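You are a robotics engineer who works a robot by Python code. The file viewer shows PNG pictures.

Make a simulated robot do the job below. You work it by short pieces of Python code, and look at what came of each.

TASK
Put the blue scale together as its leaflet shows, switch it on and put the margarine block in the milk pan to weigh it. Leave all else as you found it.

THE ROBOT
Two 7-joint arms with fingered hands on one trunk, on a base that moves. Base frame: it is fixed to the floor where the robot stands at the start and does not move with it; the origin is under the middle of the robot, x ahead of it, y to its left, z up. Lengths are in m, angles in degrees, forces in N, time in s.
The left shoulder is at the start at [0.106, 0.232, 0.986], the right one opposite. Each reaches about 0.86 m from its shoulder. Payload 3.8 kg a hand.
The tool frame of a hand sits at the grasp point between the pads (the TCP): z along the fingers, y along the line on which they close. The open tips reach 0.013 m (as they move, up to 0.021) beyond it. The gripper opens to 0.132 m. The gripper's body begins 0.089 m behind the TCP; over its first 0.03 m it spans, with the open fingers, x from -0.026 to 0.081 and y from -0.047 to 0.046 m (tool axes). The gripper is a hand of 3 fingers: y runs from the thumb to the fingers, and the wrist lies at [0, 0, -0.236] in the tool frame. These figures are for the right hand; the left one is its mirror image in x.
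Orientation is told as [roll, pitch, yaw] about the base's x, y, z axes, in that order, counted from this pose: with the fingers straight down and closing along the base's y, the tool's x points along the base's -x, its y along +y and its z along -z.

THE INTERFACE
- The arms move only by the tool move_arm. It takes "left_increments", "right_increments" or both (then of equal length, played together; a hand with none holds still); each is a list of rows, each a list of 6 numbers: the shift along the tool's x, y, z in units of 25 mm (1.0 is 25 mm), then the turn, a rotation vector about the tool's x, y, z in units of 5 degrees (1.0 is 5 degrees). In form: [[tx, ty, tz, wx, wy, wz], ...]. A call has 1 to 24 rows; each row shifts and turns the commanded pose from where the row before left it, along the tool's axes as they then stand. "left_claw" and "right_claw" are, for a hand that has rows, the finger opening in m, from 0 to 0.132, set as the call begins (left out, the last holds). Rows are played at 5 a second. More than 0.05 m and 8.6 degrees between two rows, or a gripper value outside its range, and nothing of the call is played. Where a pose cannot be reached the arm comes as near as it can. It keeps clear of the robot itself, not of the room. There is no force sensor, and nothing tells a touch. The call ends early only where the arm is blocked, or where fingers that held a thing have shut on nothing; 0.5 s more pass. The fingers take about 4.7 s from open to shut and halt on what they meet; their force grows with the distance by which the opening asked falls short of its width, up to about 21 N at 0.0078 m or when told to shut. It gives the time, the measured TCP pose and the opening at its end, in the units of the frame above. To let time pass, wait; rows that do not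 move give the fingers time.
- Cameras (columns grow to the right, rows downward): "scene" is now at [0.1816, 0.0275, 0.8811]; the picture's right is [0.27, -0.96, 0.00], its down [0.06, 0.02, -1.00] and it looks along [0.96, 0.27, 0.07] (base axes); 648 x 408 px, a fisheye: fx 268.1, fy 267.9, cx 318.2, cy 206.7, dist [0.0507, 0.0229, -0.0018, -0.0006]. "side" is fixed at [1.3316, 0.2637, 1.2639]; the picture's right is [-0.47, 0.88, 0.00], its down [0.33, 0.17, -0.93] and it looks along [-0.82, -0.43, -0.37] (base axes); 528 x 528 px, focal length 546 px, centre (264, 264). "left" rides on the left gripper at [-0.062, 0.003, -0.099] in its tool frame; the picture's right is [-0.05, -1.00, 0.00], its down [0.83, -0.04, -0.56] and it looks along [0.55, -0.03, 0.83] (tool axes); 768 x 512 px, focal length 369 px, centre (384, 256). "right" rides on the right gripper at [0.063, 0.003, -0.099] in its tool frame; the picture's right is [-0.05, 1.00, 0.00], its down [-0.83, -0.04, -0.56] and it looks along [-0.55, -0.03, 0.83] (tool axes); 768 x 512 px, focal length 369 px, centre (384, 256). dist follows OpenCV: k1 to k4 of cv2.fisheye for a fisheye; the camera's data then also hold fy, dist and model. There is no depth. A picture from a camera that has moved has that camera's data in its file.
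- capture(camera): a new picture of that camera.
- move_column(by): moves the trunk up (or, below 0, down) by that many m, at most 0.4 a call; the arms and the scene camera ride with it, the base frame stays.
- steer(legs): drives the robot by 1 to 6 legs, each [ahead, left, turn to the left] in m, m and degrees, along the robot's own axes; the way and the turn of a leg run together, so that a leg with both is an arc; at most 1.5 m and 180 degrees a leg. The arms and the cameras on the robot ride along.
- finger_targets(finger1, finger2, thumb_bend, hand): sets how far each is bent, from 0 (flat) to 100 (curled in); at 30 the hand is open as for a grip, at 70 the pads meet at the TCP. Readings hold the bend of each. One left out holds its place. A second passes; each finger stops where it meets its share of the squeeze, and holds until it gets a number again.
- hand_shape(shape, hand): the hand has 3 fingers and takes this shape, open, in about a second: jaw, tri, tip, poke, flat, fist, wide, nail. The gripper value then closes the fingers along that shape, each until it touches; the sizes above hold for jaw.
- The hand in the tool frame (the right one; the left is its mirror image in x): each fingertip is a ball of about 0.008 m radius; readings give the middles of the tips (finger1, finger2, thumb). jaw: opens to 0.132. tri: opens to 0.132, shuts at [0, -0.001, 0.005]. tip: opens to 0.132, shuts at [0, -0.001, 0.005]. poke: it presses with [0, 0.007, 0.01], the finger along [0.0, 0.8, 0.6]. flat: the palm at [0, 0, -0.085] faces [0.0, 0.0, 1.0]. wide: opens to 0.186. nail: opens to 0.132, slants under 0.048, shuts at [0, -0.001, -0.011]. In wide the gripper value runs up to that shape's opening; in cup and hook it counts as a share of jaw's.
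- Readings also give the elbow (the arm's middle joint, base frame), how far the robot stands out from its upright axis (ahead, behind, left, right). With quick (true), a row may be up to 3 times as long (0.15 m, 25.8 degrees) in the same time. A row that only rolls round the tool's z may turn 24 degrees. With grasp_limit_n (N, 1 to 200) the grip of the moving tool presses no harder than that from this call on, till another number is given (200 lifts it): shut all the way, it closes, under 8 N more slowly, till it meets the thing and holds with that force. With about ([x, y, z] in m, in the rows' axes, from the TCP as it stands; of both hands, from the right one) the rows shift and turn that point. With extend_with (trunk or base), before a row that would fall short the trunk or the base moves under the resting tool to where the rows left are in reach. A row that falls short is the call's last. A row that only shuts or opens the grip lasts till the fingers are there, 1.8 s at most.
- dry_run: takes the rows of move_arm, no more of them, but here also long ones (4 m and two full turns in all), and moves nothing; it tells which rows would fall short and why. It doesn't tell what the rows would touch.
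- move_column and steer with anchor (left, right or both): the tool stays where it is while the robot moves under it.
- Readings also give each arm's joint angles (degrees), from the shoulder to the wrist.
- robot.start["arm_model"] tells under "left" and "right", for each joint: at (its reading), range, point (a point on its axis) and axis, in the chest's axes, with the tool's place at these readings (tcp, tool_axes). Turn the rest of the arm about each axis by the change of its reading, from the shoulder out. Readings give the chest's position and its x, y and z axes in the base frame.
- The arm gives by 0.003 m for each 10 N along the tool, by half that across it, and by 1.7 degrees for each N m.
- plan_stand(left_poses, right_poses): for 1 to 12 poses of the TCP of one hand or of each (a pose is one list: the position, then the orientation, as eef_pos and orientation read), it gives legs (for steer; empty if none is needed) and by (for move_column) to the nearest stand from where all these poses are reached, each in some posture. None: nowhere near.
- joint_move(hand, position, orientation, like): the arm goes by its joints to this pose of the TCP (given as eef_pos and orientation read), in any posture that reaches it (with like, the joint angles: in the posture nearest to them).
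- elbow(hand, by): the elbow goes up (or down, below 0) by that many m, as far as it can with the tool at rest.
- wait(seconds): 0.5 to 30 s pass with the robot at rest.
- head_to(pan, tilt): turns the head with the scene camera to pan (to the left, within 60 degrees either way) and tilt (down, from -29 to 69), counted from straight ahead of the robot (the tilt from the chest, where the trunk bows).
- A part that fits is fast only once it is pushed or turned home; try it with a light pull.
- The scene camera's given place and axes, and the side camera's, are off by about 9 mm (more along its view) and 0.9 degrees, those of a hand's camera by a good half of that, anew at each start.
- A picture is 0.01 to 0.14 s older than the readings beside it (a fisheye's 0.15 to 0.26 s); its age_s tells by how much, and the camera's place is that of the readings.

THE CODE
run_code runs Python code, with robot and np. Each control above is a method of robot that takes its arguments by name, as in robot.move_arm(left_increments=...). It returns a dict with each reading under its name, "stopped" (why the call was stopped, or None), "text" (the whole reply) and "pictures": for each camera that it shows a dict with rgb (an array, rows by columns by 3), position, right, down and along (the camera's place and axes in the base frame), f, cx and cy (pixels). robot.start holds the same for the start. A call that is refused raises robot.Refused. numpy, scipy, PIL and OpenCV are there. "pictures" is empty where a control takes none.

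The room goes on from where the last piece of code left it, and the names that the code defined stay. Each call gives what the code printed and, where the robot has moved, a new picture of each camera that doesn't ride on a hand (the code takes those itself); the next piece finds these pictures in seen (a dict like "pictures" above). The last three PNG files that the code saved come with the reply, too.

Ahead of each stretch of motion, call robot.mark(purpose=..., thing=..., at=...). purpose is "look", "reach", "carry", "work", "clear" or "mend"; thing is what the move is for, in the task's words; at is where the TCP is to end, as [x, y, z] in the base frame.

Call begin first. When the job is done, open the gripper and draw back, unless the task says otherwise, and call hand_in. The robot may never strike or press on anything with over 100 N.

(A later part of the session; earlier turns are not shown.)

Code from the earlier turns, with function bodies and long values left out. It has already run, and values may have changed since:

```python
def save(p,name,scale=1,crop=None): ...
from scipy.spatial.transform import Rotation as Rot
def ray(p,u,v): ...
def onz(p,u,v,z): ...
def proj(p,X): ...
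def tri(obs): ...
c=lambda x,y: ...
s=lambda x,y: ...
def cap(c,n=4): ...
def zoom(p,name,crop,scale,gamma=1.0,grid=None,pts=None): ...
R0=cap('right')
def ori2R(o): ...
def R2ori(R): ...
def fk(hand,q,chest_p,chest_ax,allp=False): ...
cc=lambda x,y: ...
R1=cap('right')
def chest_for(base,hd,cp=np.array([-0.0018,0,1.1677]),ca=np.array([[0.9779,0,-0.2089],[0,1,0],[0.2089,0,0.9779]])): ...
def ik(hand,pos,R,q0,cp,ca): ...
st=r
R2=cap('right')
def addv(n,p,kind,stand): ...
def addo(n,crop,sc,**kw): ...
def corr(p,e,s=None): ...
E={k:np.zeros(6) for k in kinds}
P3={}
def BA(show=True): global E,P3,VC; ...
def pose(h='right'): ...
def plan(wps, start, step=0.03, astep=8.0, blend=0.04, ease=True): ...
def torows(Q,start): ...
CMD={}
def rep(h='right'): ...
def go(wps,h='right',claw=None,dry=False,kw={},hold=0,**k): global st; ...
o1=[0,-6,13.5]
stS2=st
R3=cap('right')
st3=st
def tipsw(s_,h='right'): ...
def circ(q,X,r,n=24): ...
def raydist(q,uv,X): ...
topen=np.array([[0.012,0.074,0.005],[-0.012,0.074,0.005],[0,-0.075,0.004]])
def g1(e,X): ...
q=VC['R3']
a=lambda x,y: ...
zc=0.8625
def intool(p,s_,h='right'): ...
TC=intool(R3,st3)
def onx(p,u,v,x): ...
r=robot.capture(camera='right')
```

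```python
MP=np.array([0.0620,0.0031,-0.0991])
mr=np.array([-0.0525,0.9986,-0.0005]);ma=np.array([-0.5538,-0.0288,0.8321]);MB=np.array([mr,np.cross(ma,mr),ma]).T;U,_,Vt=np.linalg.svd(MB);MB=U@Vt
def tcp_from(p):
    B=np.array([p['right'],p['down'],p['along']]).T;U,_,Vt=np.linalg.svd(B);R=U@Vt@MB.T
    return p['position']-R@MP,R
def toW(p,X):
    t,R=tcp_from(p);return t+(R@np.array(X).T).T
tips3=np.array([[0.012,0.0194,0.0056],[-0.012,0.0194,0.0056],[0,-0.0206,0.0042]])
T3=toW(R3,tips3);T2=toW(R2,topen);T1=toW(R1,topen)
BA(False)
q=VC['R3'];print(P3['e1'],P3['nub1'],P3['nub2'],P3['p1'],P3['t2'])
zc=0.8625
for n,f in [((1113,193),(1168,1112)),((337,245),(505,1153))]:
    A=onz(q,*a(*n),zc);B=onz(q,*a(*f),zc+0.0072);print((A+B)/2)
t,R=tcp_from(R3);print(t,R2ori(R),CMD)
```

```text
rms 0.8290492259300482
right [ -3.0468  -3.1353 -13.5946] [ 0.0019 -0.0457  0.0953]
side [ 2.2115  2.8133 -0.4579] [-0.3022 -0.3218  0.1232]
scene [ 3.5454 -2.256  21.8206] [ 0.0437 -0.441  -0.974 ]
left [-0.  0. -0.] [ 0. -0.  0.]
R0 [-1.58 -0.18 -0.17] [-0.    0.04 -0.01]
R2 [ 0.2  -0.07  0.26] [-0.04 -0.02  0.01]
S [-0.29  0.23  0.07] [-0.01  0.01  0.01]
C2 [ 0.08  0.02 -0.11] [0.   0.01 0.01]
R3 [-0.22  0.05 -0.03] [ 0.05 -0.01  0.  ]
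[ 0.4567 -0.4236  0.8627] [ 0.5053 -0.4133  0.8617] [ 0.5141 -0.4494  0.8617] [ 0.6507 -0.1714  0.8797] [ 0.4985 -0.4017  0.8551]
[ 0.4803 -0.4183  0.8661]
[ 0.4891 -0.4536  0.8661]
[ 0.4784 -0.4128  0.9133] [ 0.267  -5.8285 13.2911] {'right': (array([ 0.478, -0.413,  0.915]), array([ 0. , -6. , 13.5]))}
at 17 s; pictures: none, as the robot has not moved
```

```python
def sync(ori=False):
    p=robot.capture(camera='right')['pictures']['right'];t,R=tcp_from(p);o=R2ori(R)
    old=CMD.get('right')
    ref=old[1][2] if old else LASTYAW[0]
    o[2]+=360*np.round((ref-o[2])/360);LASTYAW[0]=o[2]
    CMD['right']=(t,o if (ori or not old) else old[1]);print('tcp',t,o);return t,o
def where():
    p=robot.capture(camera='right')['pictures']['right'];t,R=tcp_from(p);print('tcp',t,R2ori(R),'cmd',CMD.get('right'));return t,R
LASTYAW=[13]
sync()
robot.mark(purpose='reach',thing='first battery of the blue scale',at=[0.4805,-0.4178,0.870])
go([((0.4803,-0.4178,0.893),o1),((0.4805,-0.4178,0.870),o1)],step=0.014,blend=0.01)
where()
R4=cap('right');C4=cap('scene')
zoom(R4,'a.png',(255,140,555,340),5,0.6);zoom(C4,'c.png',(410,170,480,230),14,0.7)
```

```text
tcp [ 0.4784 -0.4128  0.9133] [ 0.267  -5.8285 13.2911]
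t 18.0 stop None 
 pos [0.4789, -0.4164, 0.8707] ori [0.1, -5.9, 13.3] open 0.0251 bend [63.0, 63.0, 62.0] 
 tips [[0.0121, 0.02, 0.0048], [-0.0125, 0.0203, 0.005], [-0.0003, -0.0206, 0.0039]] 
 q [98.5, 106.3, -114.7, 108.7, 98.1, -51.8, -86.4] elbow [0.2049, -0.467, 1.26] chest [0.1087, 0.0773, 1.1679] base [0.1078, 0.0739, -0.1]
tcp [ 0.4803 -0.4188  0.8699] [ 0.0645 -6.0521 13.2511] cmd (array([ 0.4805, -0.4178,  0.87  ]), array([ 0. , -6. , 13.5]))
at 18 s; pictures: scene, side, a.png, c.png
```

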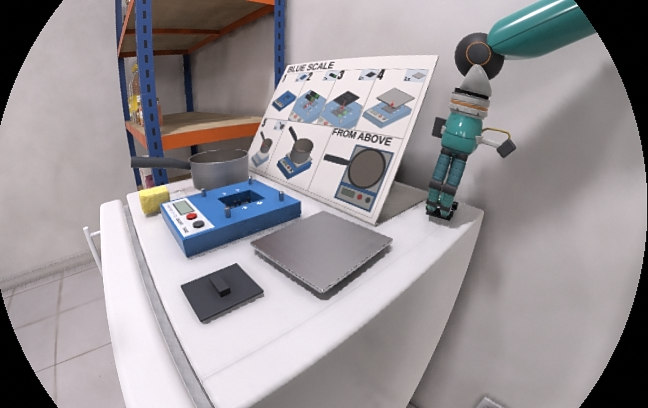

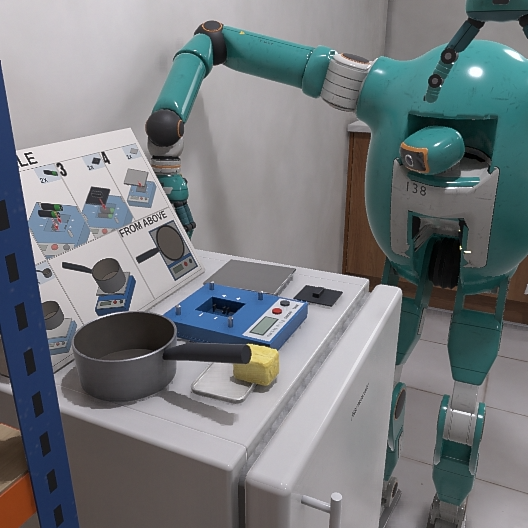

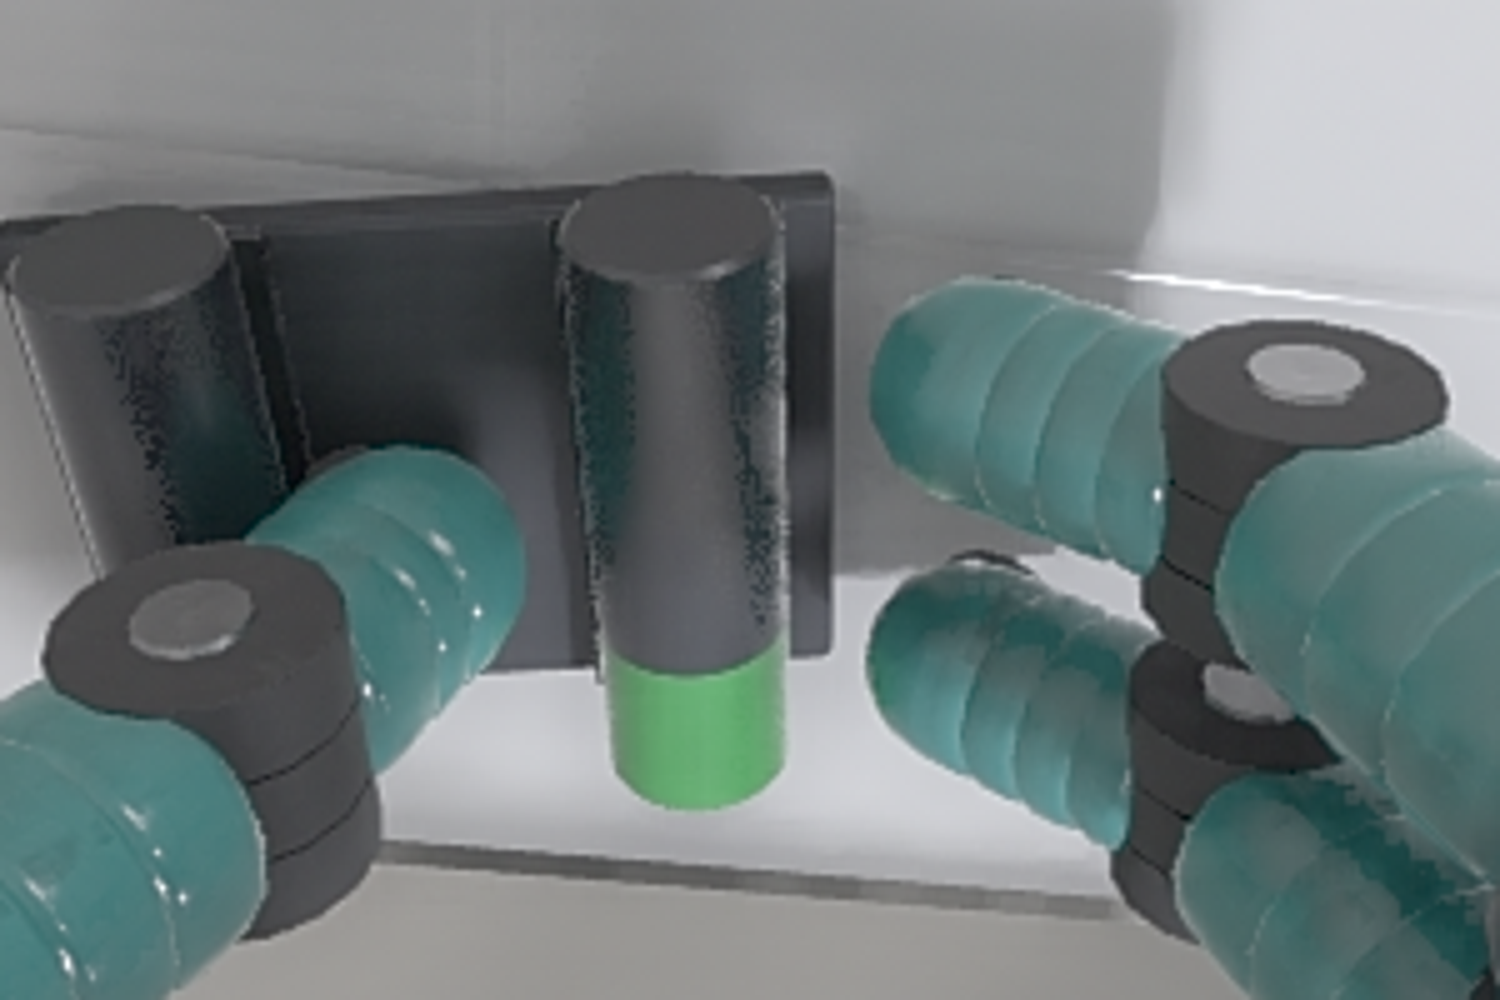

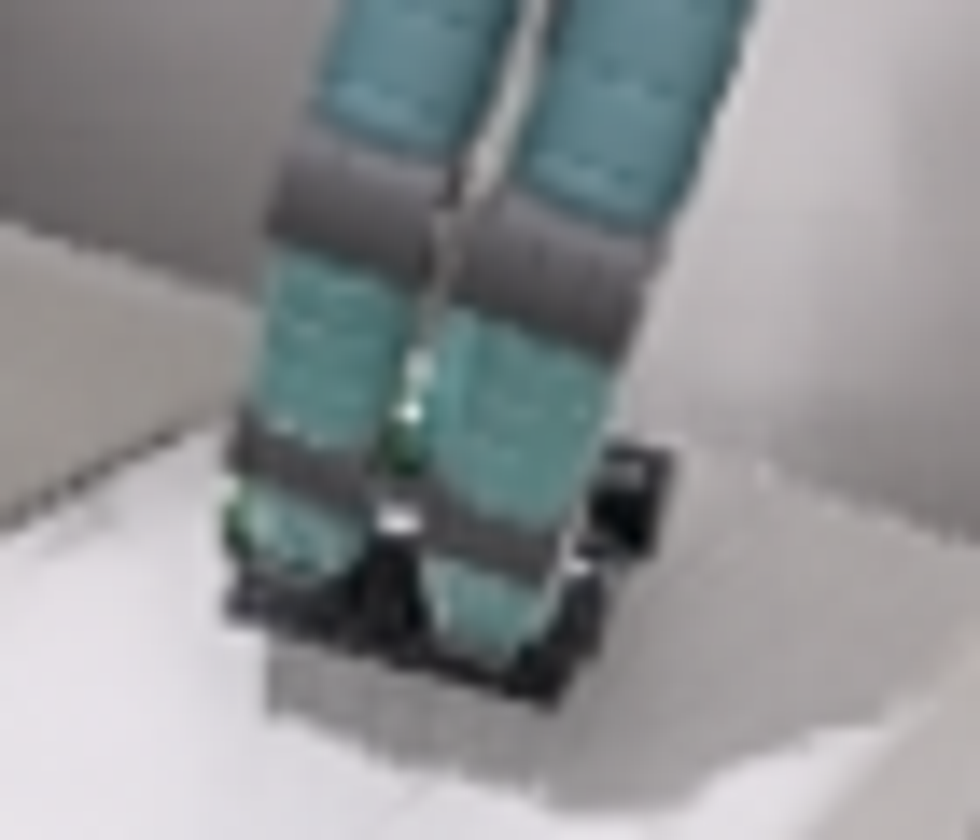

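```python
q4=corr(R4,E['right']);q3=corr(R3,E['right']);b=lambda x,y:(255+x/5,140+y/5)
X1=tri([(q3,*a(1113,193)),(q4,*b(670,228))]);X2=tri([(q3,*a(1168,1112)),(q4,*b(697,809))]);X3=tri([(q3,*a(337,245)),(q4,*b(120,261))]);print(X1,X2,X3)
def grip(v,h='right',n=1,**k):
    global st
    st=robot.move_arm(**{h+'_increments':[[0]*6]*n,h+'_claw':v},**k);rep(h)
if 0.8605<X1[0][2]<0.866:
    grip(0.0,grasp_limit_n=7)
    R5=cap('right');zoom(R5,'a.png',(255,140,555,340),5,0.6);where()
```

```text
(array([ 0.4575, -0.4241,  0.8617]), array([0.0004, 0.0004])) (array([ 0.5054, -0.4131,  0.8679]), array([0.0002, 0.0002])) (array([ 0.4653, -0.4594,  0.8636]), array([0.0003, 0.0003]))
t 19.5 stop None 
 pos [0.481, -0.4163, 0.8713] ori [0.1, -6.0, 13.3] open 0.0097 bend [68.0, 69.0, 67.0] 
 tips [[0.0118, 0.0121, 0.0053], [-0.0123, 0.0104, 0.0048], [-0.0003, -0.0133, 0.0037]] 
 q [98.6, 106.3, -114.6, 108.8, 98.0, -51.9, -86.4] elbow [0.2049, -0.467, 1.26] chest [0.1086, 0.0774, 1.1679] base [0.1078, 0.0739, -0.1]
tcp [ 0.4799 -0.4176  0.8717] [ 0.0737 -6.2079 13.2855] cmd (array([ 0.4805, -0.4178,  0.87  ]), array([ 0. , -6. , 13.5]))
at 20 s; pictures: scene, side, a.png
```

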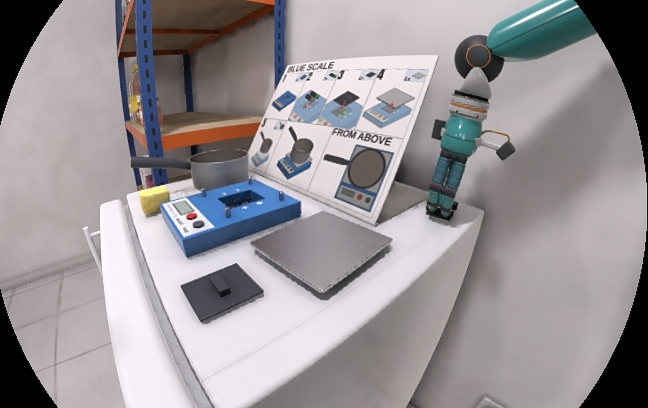

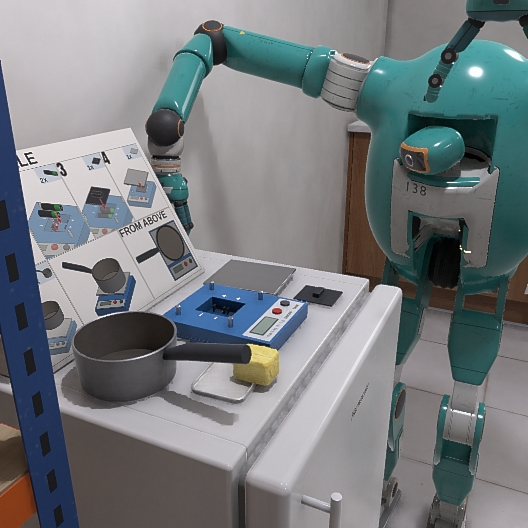

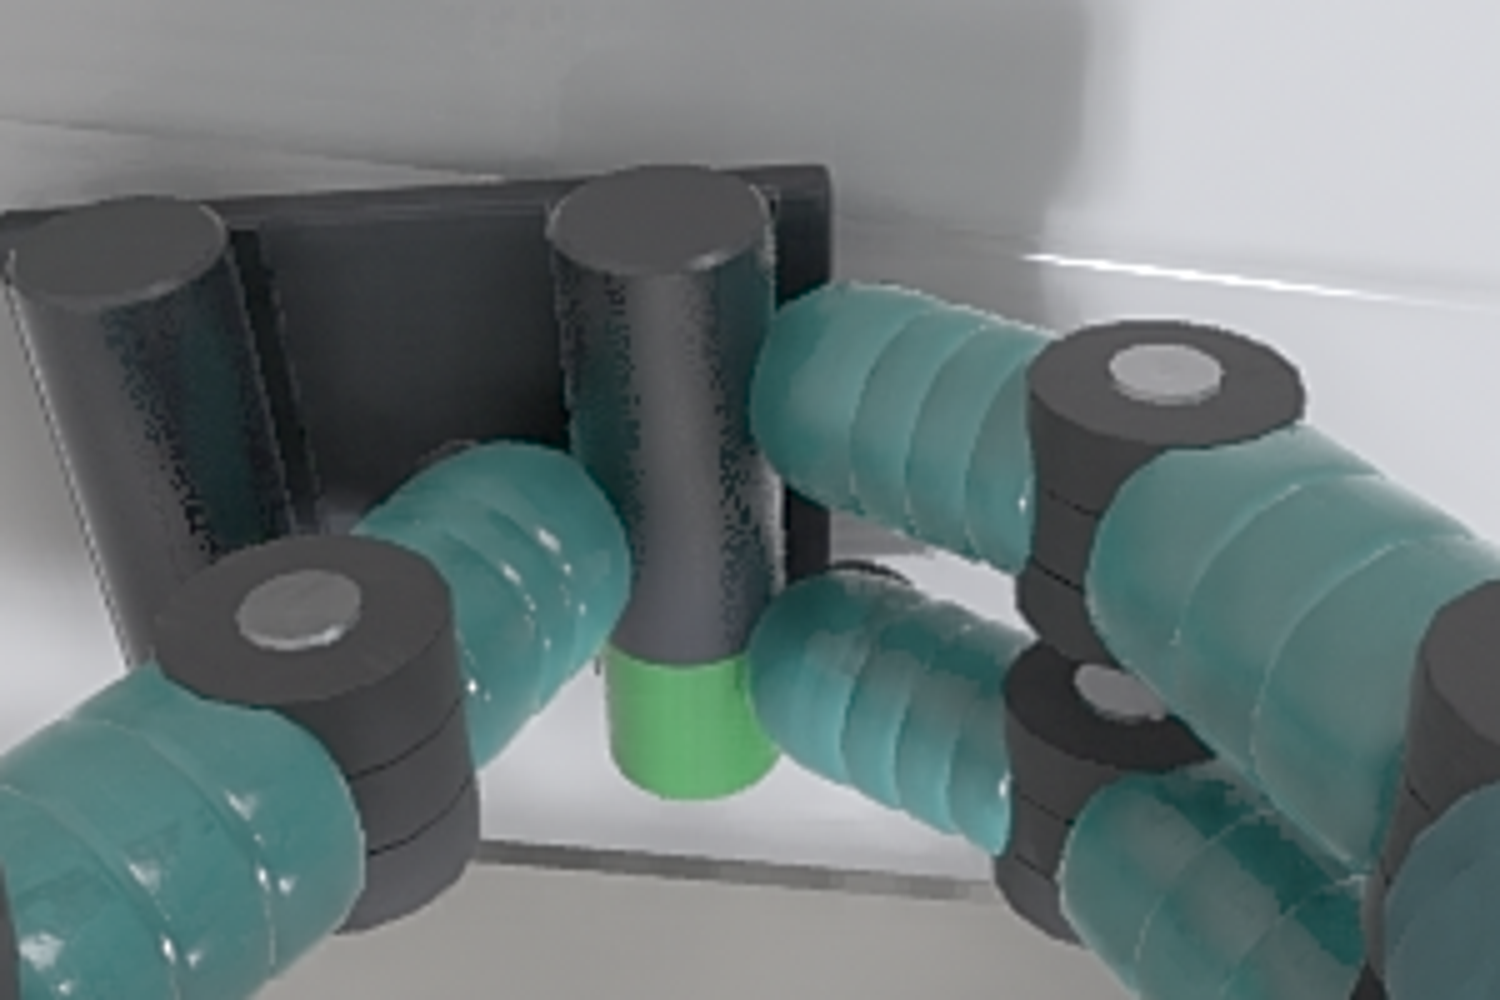

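```python
robot.mark(purpose='mend',thing='first battery of the blue scale',at=[0.4808,-0.4178,0.8675])
go([((0.4808,-0.4178,0.8675),o1)],claw=0.019,hold=1)
where()
grip(0.0,grasp_limit_n=6)
R5=cap('right');zoom(R5,'a.png',(255,140,555,340),5,0.6);where()
```

```text
t 20.4 stop None 
 pos [0.4797, -0.4176, 0.8689] ori [0.1, -5.9, 13.3] open 0.0183 bend [65.0, 66.0, 64.0] 
 tips [[0.0116, 0.0163, 0.0051], [-0.0121, 0.0157, 0.0049], [0.0005, -0.0185, 0.0042]] 
 q [98.3, 106.1, -114.7, 108.7, 97.9, -51.5, -86.3] elbow [0.2061, -0.4676, 1.2617] chest [0.1087, 0.0773, 1.1678] base [0.1078, 0.0739, -0.1]
tcp [ 0.4797 -0.4173  0.8692] [ 0.0159 -6.1167 13.3304] cmd (array([ 0.4808, -0.4178,  0.8675]), array([ 0. , -6. , 13.5]))
t 21.5 stop None 
 pos [0.4797, -0.4176, 0.8692] ori [0.1, -6.0, 13.3] open 0.0097 bend [67.0, 68.0, 67.0] 
 tips [[0.0124, 0.0133, 0.0051], [-0.0119, 0.0121, 0.0053], [-0.0005, -0.0137, 0.0036]] 
 q [98.3, 106.1, -114.7, 108.7, 97.9, -51.5, -86.3] elbow [0.2061, -0.4676, 1.2617] chest [0.1087, 0.0773, 1.1679] base [0.1078, 0.0739, -0.1]
tcp [ 0.4797 -0.4173  0.8695] [ 0.0042 -6.1461 13.3436] cmd (array([ 0.4808, -0.4178,  0.8675]), array([ 0. , -6. , 13.5]))
at 22 s; pictures: scene, side, a.png
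```

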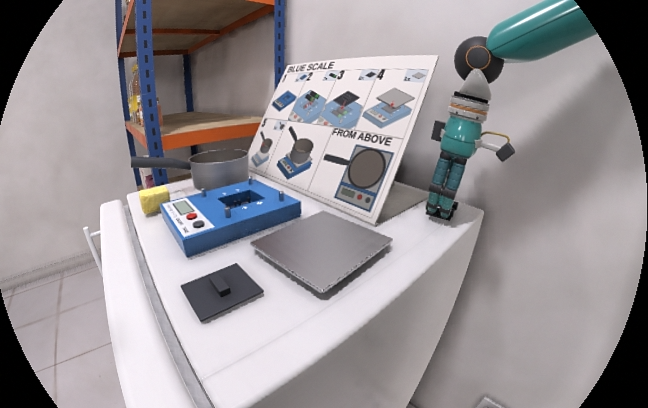

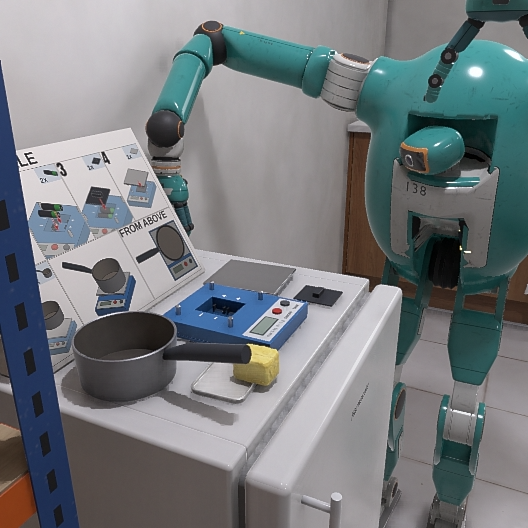

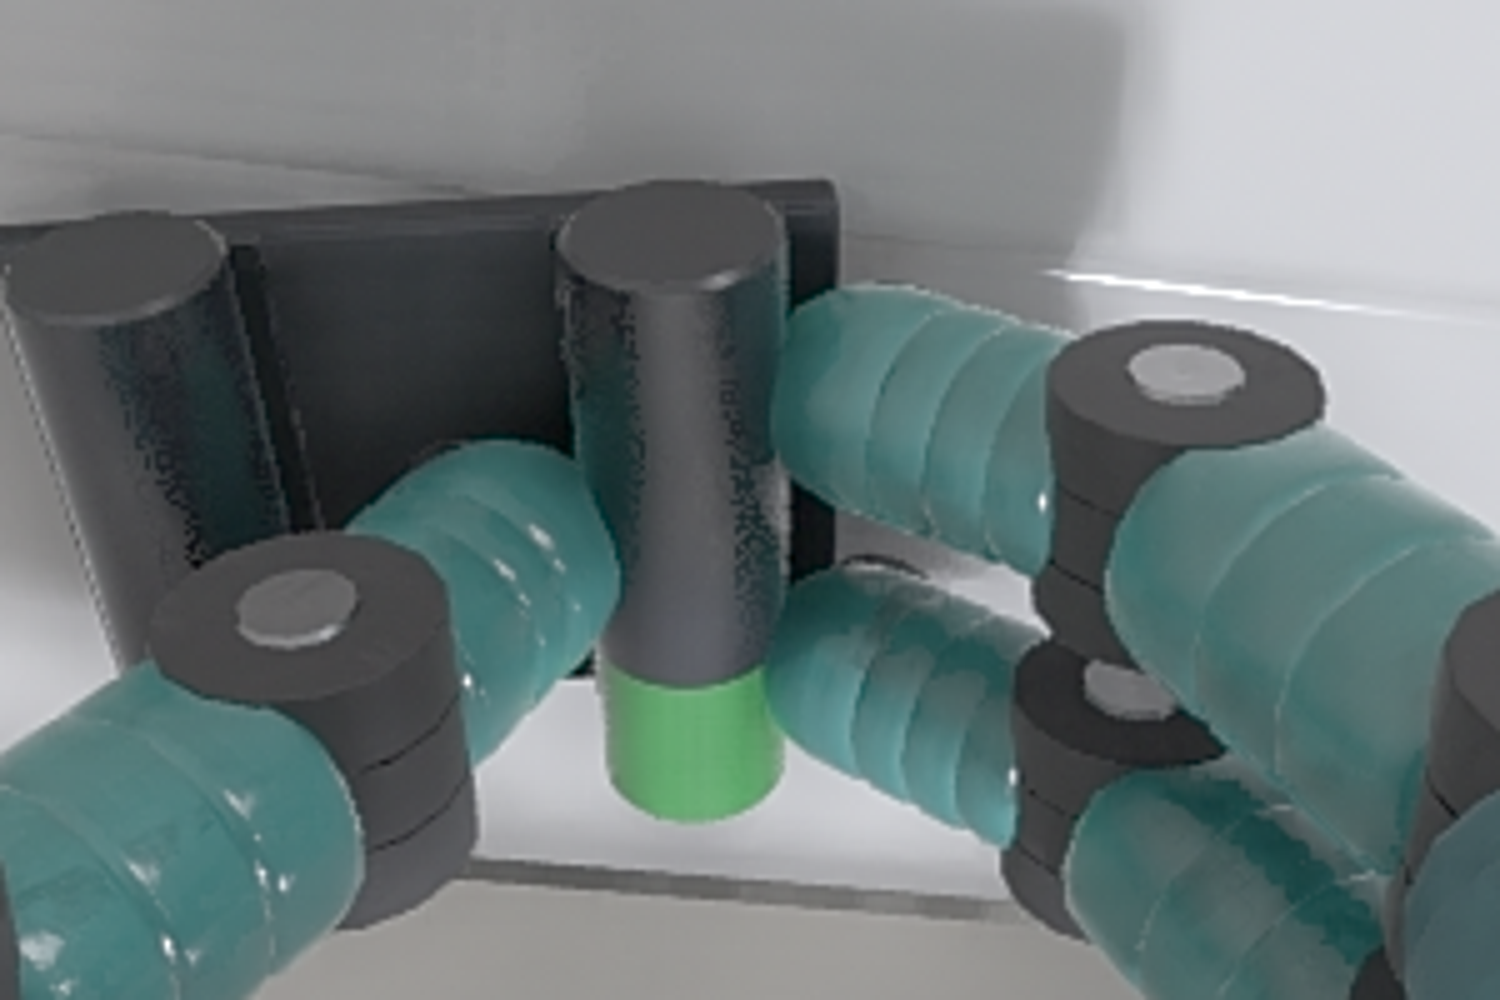

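```python
t,R=tcp_from(R5);cellT=R.T@(np.array([0.4812,-0.4184,0.8617])-t);print(cellT)
sync()
robot.mark(purpose='carry',thing='first battery of the blue scale',at=[0.686,-0.146,0.889])
go([((0.478,-0.417,0.895),o1)],step=0.01)
R6=cap('right')
def gmask(p):
    a_=p['rgb'];return (a_[...,1]>a_[...,2]*1.5)&(a_[...,1]>a_[...,0]*1.5)&(a_[...,1]>60)
def gc(p):
    m=gmask(p);m[:, :360]=0;m[:,430:]=0;m[:240]=0;m[330:]=0;y,x=np.nonzero(m);return np.array([x.mean(),y.mean(),len(x)])
print(gc(R5),gc(R6));zoom(R6,'a.png',(255,140,555,340),5,0.6)
HD=2.8;ux=np.array([np.cos(np.radians(HD)),np.sin(np.radians(HD)),0]);uy=np.array([-ux[1],ux[0],0])
def placeR(phi,yaw=HD-180,pitch=-6.1):
    R=Rot.from_rotvec(ux*np.radians(phi)).as_matrix()@ori2R([0,pitch,yaw]);o=R2ori(R)
    o[2]+=360*np.round((yaw-o[2])/360);return R,o
Rp,op=placeR(15);tp=np.array([0.6862,-0.1440,0.902])-Rp@cellT;print(tp,op)
w=[((0.468,-0.39,0.935),(0,-6,5)),((0.50,-0.27,0.95),(0,-6,-40)),((0.66,-0.165,0.95),(op[0]*.8,-6,-150)),(tp,op)]
go(w,dry=True,astep=8.4,blend=0.06)
```

```text
[-0.0004 -0.0014  0.0079]
tcp [ 0.4797 -0.4173  0.8695] [ 0.0042 -6.1461 13.3436]
t 22.6 stop None 
 pos [0.4777, -0.4182, 0.895] ori [0.0, -6.0, 13.3] open 0.0088 bend [67.0, 68.0, 67.0] 
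 tips [[0.0119, 0.0116, 0.0055], [-0.0119, 0.0121, 0.0053], [-0.0005, -0.0137, 0.0036]] 
 q [100.1, 108.9, -112.1, 109.9, 98.8, -56.2, -87.2] elbow [0.189, -0.4679, 1.2642] chest [0.1087, 0.0773, 1.1679] base [0.1078, 0.0739, -0.1]
[393.7771 288.7962 785.    ] [393.0407 288.4864 810.    ]
[ 0.6876 -0.1473  0.9092] [ -15.0815   -5.8914 -175.6156]
24 rows
every row is in reach
right fingertips at the last pose, as now bent (base frame): [[0.7, -0.158, 0.899], [0.676, -0.16, 0.901], [0.687, -0.134, 0.908]]
at 23 s; pictures: scene, side, a.png
```

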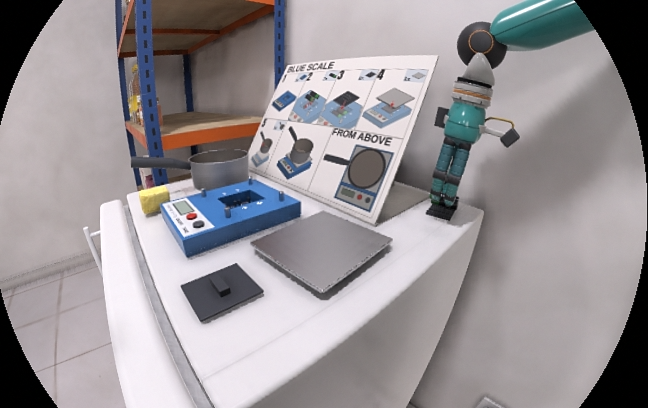

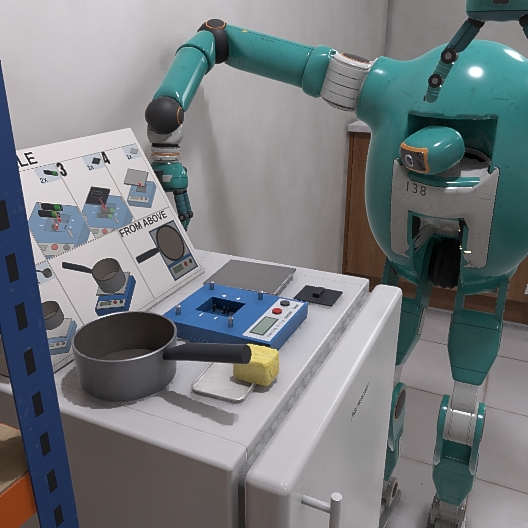

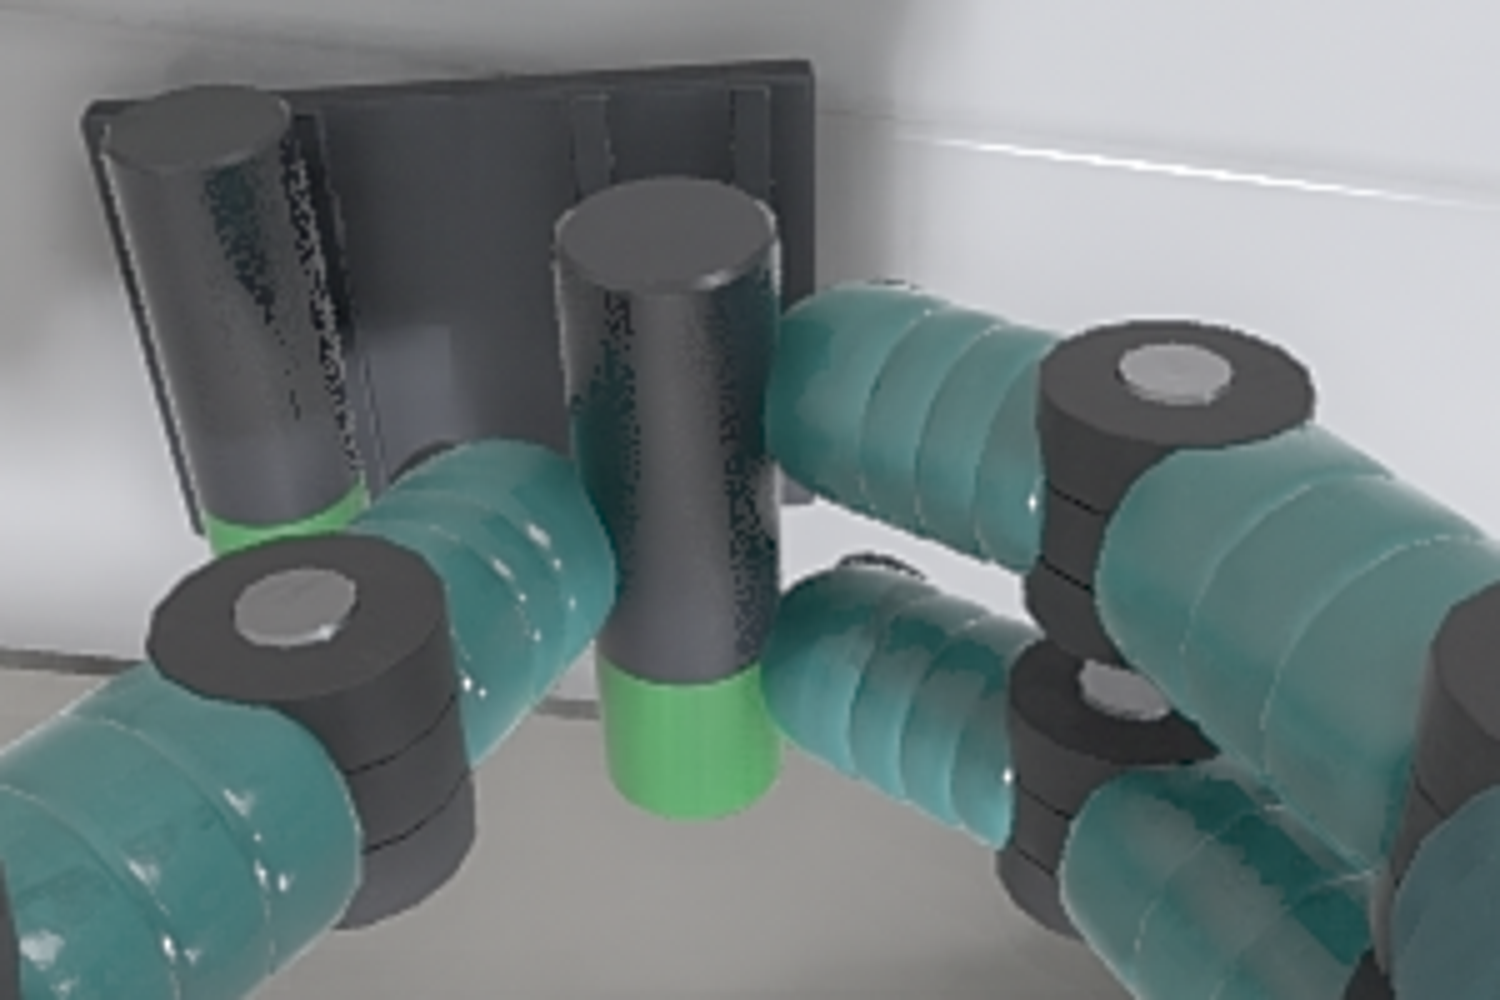

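```python
go(w,astep=8.4,blend=0.06);where()
R7=cap('right');C7=cap('scene');S7=cap('side');print(gc(R7))
save(R7,'r.png',2);zoom(R7,'a.png',(255,120,555,340),5,0.6)
```

```text
t 28.0 stop None 
 pos [0.6897, -0.1488, 0.9083] ori [-15.3, -6.0, -175.8] open 0.0087 bend [67.0, 68.0, 67.0] 
 tips [[0.0119, 0.0116, 0.0055], [-0.0119, 0.0121, 0.0053], [-0.0005, -0.0137, 0.0036]] 
 q [102.2, 51.5, -104.8, 58.4, 131.3, -72.7, 103.7] elbow [0.4436, -0.2944, 1.2208] chest [0.1081, 0.0773, 1.1684] base [0.1078, 0.0739, -0.1]
tcp [ 0.69   -0.1488  0.909 ] [ -15.3448   -6.0193 -175.8269] cmd (array([ 0.6876, -0.1473,  0.9092]), array([ -15.0815,   -5.8914, -175.6156]))
[391.5478 287.9249 732.    ]
at 28 s; pictures: scene, side, r.png, a.png
```

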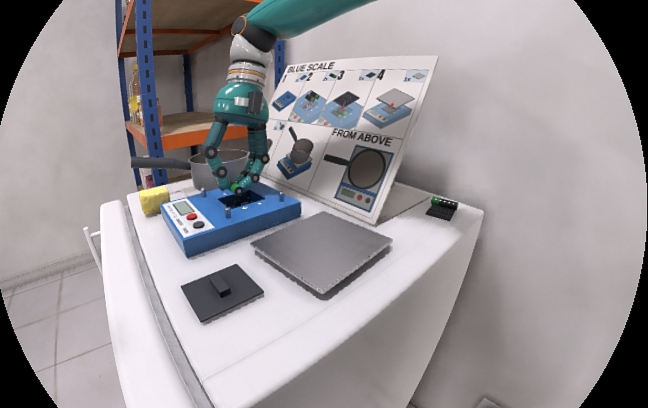

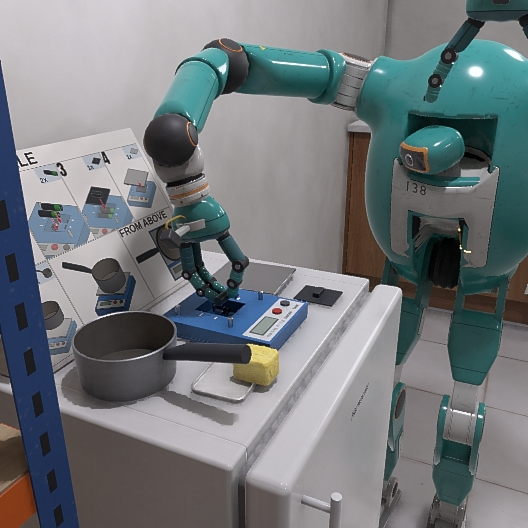

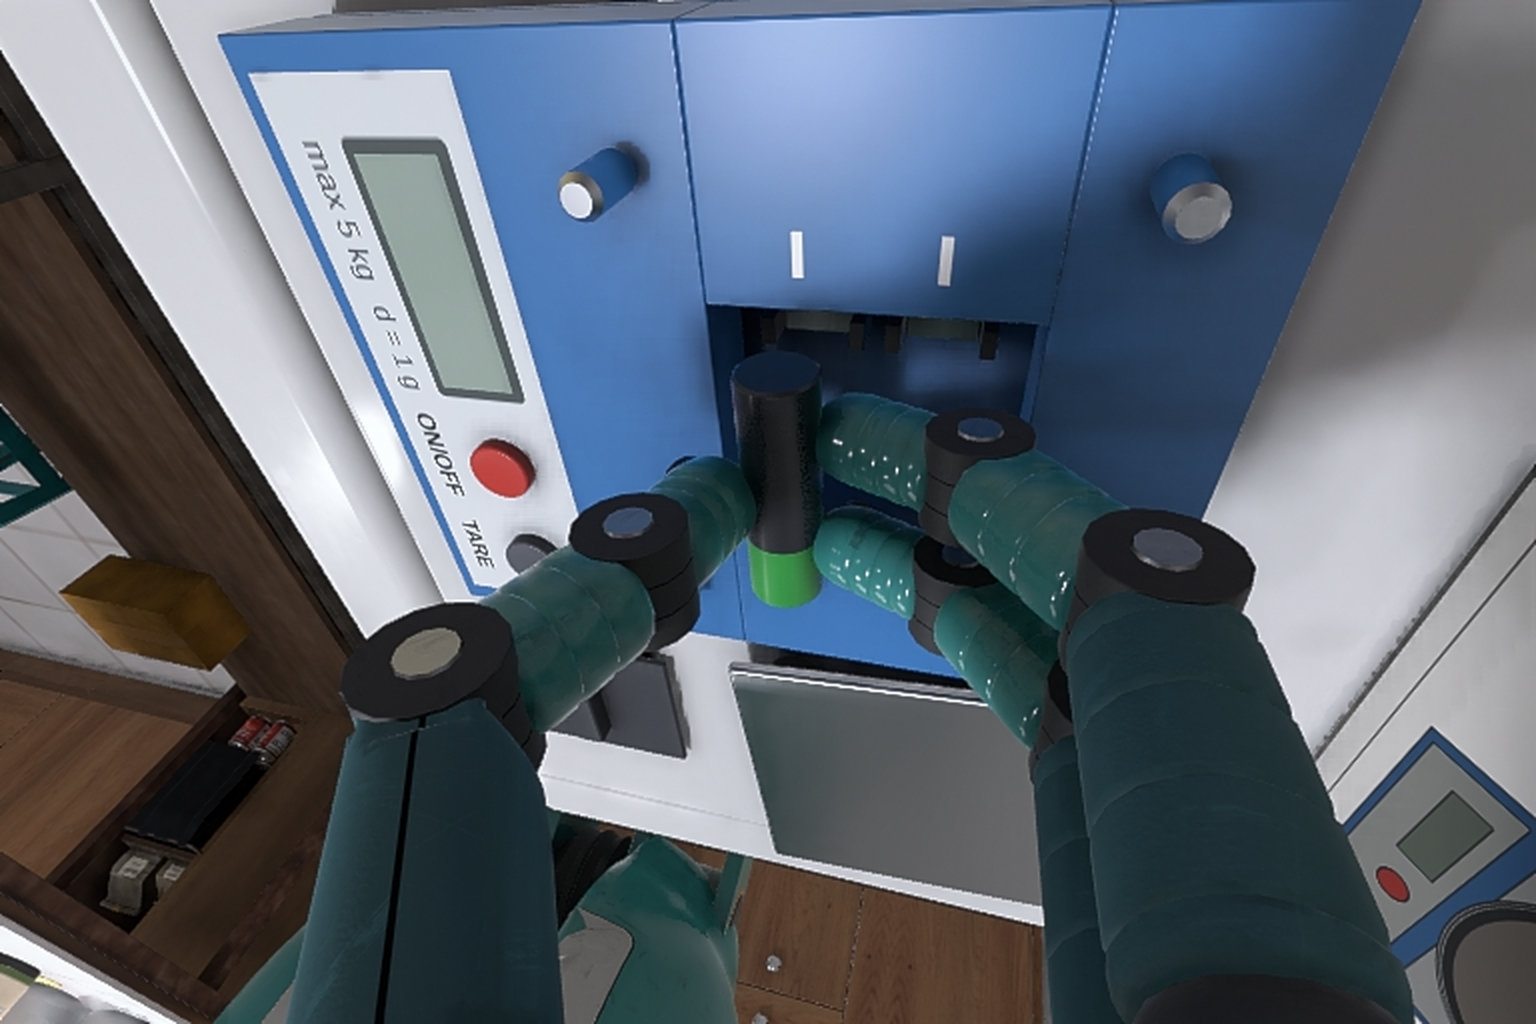

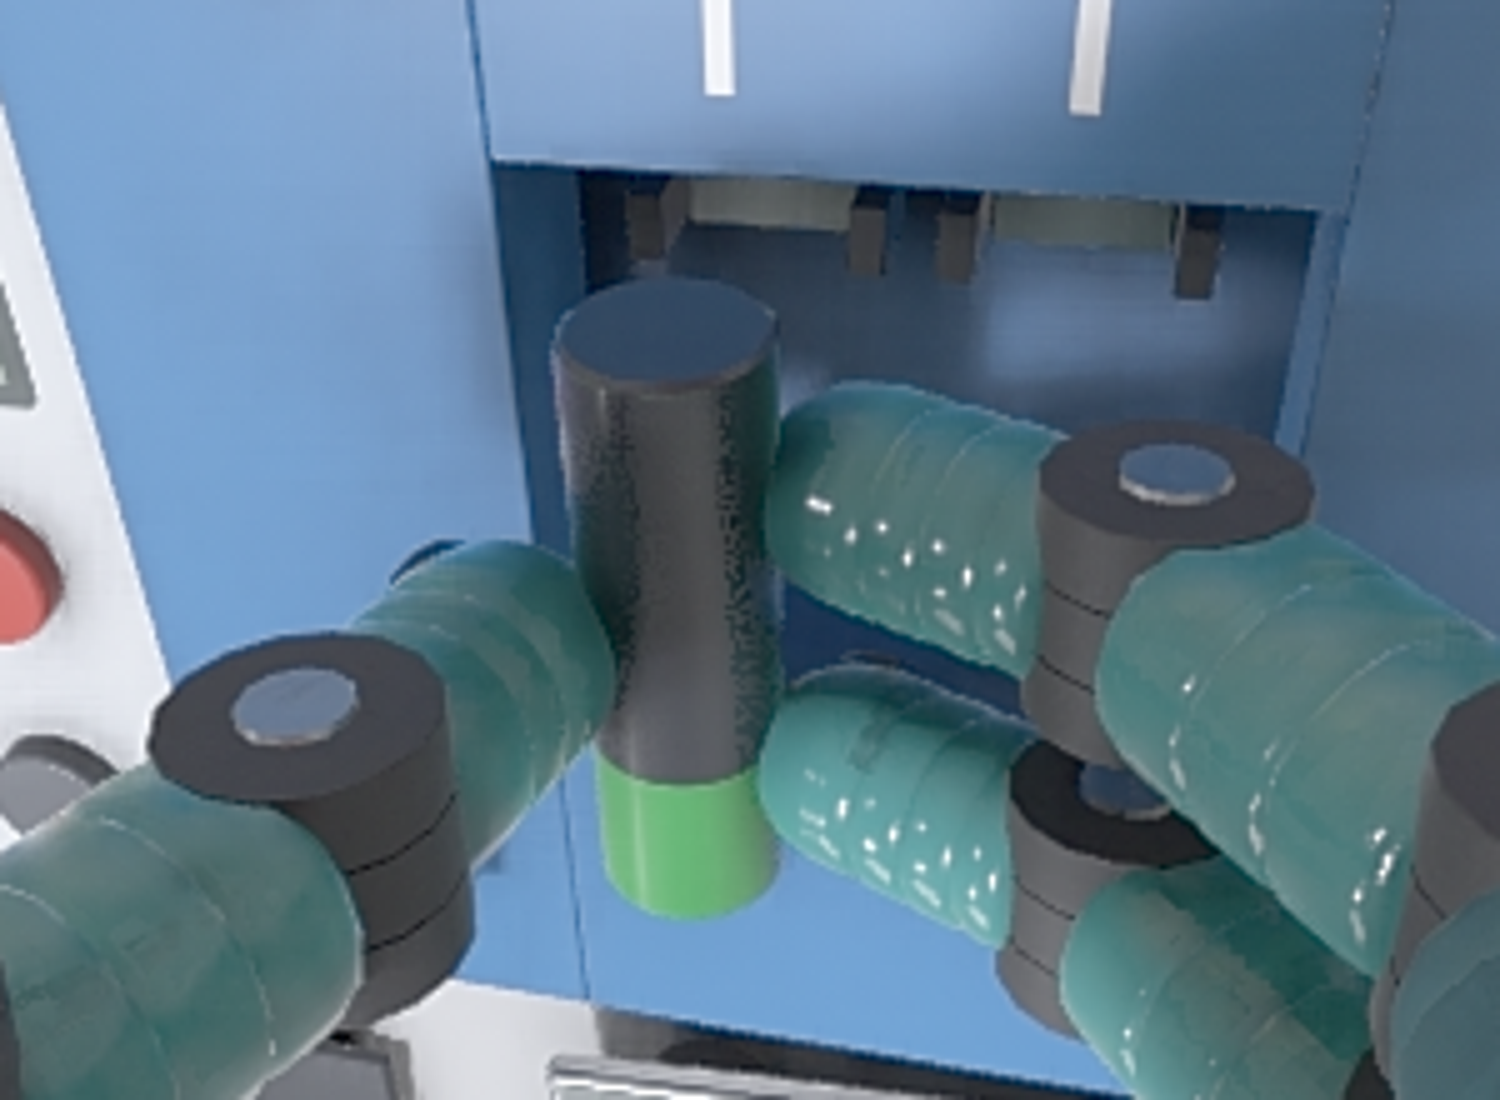

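```python
addv('R7',R7,'right',1);addv('R4',R4,'right',1)
addo('R7',(0,0),2,m1=(946.5,261),m2=(797.5,255),pin3=(1199,215),pin4=(577,199),red=(498,471),pl4=(733,676),pl2=(778,851),cv3=(665,658),cv1=(684,757))
addo('R7',(255,120),5,w3=(1348,213),w4=(492,161),f4=(647,227),f3=(866,243),f2=(957,247),f1=(1197,265))
addo('R4',(255,140),5,e1=(670,228),e2=(120,261),t1=(830,172),t2=(833,655))
BA()
```

```text
rms 0.9062379615605253
right [ -2.9687  -3.6914 -13.2754] [-0.233  -0.1209  0.2403]
side [ 0.1034  0.7976 -2.863 ] [-0.4348 -0.2337  0.2729]
scene [ 2.8293 -2.3599 22.3695] [ 0.1358 -0.348  -0.8198]
left [ 0.  0. -0.] [-0. -0.  0.]
R0 [-1.7  -0.35 -0.19] [-0.    0.05 -0.01]
R2 [ 0.32 -0.28  0.6 ] [-0.05 -0.03 -0.01]
S [-0.03 -0.05  0.1 ] [-0.01  0.02  0.02]
C2 [ 0.08  0.02 -0.07] [-0.    0.    0.01]
R3 [-0.16 -0.38 -0.02] [ 0.02 -0.01 -0.  ]
R7 [-0.08  0.25 -0.68] [ 0.01 -0.01 -0.  ]
R4 [-0.05  0.4   0.2 ] [ 0.02 -0.01  0.  ]
b1 [ 0.6189 -0.2262  0.8801]
b2 [ 0.6107 -0.0432  0.8801]
b3 [ 0.763  -0.2207  0.8802]
cv1 [ 0.5006 -0.0933  0.8551]
cv2 [ 0.4971 -0.0245  0.8559]
cv3 [ 0.5626 -0.0905  0.854 ]
cv4 [ 0.5584 -0.0211  0.8548]
e1 [ 0.4572 -0.4241  0.8626]
e2 [ 0.4654 -0.4593  0.8633]
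f1 [ 0.7063 -0.1789  0.8707]
f2 [ 0.7055 -0.1606  0.8705]
f3 [ 0.7052 -0.1535  0.8709]
f4 [ 0.7044 -0.1354  0.8707]
lb [ 0.5337 -0.486   0.8541]
lf [ 0.5266 -0.297   0.8529]
lt [ 0.5324 -0.4456  1.1164]
m1 [ 0.7257 -0.1689  0.8804]
m2 [ 0.7245 -0.1435  0.8804]
n1 [ 0.672  -0.1805  0.8708]
n2 [ 0.6712 -0.162   0.8708]
n3 [ 0.6709 -0.1547  0.8707]
nub1 [ 0.5057 -0.4138  0.8619]
nub2 [ 0.5144 -0.4499  0.8619]
p1 [ 0.652  -0.1723  0.8802]
p2 [ 0.6507 -0.1469  0.8802]
pin1 [ 0.6397 -0.2053  0.8939]
pin2 [ 0.6354 -0.1148  0.8936]
pin3 [ 0.74   -0.2007  0.8937]
pin4 [ 0.7359 -0.1102  0.8937]
pl1 [ 0.4741 -0.2677  0.865 ]
pl2 [ 0.4582 -0.1344  0.8644]
pl3 [ 0.5956 -0.2533  0.8656]
pl4 [ 0.5781 -0.1194  0.8661]
red [ 0.6656 -0.0702  0.8832]
t1 [ 0.4568 -0.4125  0.8523]
t2 [ 0.4989 -0.4023  0.855 ]
t3 [ 0.5077 -0.4413  0.8584]
tare [ 0.6345 -0.0717  0.8829]
w1 [ 0.6632 -0.1898  0.8801]
w2 [ 0.6603 -0.1281  0.8801]
w3 [ 0.7161 -0.1874  0.8802]
w4 [ 0.7133 -0.1259  0.8801]
at 28 s; pictures: none, as the robot has not moved
```

```python
HD=2.55;ux=np.array([np.cos(np.radians(HD)),np.sin(np.radians(HD)),0]);uy=np.array([-ux[1],ux[0],0]);uz=np.array([0,0,1.]);WF=np.array([ux,uy,uz])
WC=np.mean([P3[k] for k in('w1','w2','w3','w4')],0)
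wl=lambda X:(WF@(X-WC)*1000).round(2)
for k in ['w1','w2','w3','w4','f1','f2','f3','f4','n1','m1','m2','p1','p2','pin1','pin2','pin3','pin4','red','b1','b2','b3']: print(k,wl(P3[k]))
q5=corr(R5,E['right']);b7=lambda x,y:(255+x/5,120+y/5)
A=onz(q5,*b(672,237),0.8623);B=onz(q5,*b(695,822),0.8623+0.007);print(A,B,np.linalg.norm((A-B)[:2]))
dA=np.linalg.norm(A-q5['position']);dB=np.linalg.norm(B-q5['position'])
q7=VC['R7']
o,d=ray(q7,*b7(666,335));A7=o+d*dA;o,d=ray(q7,*b7(690,919));B7=o+d*dB
t7,Rr7=tcp_from(R7);t5,Rr5=tcp_from(R5)
B7c=B7-Rr7@Rr5.T@np.array([0,0,0.007])
print(wl(A7),wl(B7c), wl(t7))
for uv in [(492,161),(900,186),(1348,213)]: print(wl(onz(q7,*b7(*uv),WC[2])))
```

```text
w1 [-26.44 -30.87   0.02]
w2 [-26.58  30.91  -0.03]
w3 [ 26.55 -30.83   0.04]
w4 [26.47 30.79 -0.03]
f1 [ 17.06 -21.83  -9.4 ]
f2 [17.1  -3.58 -9.58]
f3 [17.1   3.58 -9.22]
f4 [17.09 21.68 -9.39]
n1 [-17.21 -21.91  -9.33]
m1 [ 36.97 -12.78   0.24]
m2 [36.88 12.7   0.24]
p1 [-36.81 -12.9    0.03]
p2 [-37.    12.6    0.07]
pin1 [-50.64 -45.25  13.75]
pin2 [-50.9   45.29  13.45]
pin3 [ 49.83 -45.18  13.56]
pin4 [49.69 45.47 13.59]
red [-18.73  88.57   3.06]
b1 [-72.34 -65.23   0.03]
b2 [-72.35 117.97  -0.05]
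b3 [ 71.87 -66.14   0.06]
[ 0.4573 -0.4229  0.8623] [ 0.5047 -0.4123  0.8693] 0.04860390712929998
[25.3  11.73 21.28] [-23.26  12.34  21.4 ] [ 2.12  8.94 28.86]
[26.51 30.73  0.  ]
[26.51 -0.28  0.  ]
[ 26.54 -30.85   0.  ]
at 28 s; pictures: none, as the robot has not moved
```

```python
AT=Rr7.T@(A7-t7);BT=Rr7.T@(B7c-t7)
def cellpos():
    p=robot.capture(camera='right')['pictures']['right'];t,R=tcp_from(p);A,B=wl(t+R@AT),wl(t+R@BT);print('cell',A,B);return A,B
def cell_to(y,h,x=25.25,dyaw=0,step=0.006):
    t,o=sync(True);A,B=cellpos()
    d=np.array([x-A[0],y-(A[1]+B[1])/2,h-(A[2]+B[2])/2])/1000
    go([(t+WF.T@d,o+np.array([0,0,dyaw]))],step=step);return cellpos()
robot.mark(purpose='carry',thing='first battery of the blue scale',at=[0.690,-0.148,0.889])
A,B=cell_to(12.7,8.5,dyaw=0.7)
R8=cap('right');zoom(R8,'a.png',(255,120,555,340),5,0.6)
```

```text
tcp [ 0.69   -0.1488  0.909 ] [ -15.3448   -6.0193 -175.8269]
cell [25.3  11.73 21.28] [-23.26  12.34  21.4 ]
t 29.2 stop None 
 pos [0.6875, -0.1477, 0.8939] ori [-15.3, -6.0, -175.3] open 0.0087 bend [67.0, 68.0, 67.0] 
 tips [[0.0119, 0.0116, 0.0055], [-0.0119, 0.0121, 0.0053], [-0.0005, -0.0137, 0.0036]] 
 q [100.7, 50.8, -104.5, 58.1, 130.8, -71.6, 103.1] elbow [0.4452, -0.2886, 1.2113] chest [0.1082, 0.0774, 1.1684] base [0.1078, 0.0739, -0.1]
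cell [24.28 12.91  6.22] [-24.28  12.97   6.47]
at 29 s; pictures: scene, side, a.png
```

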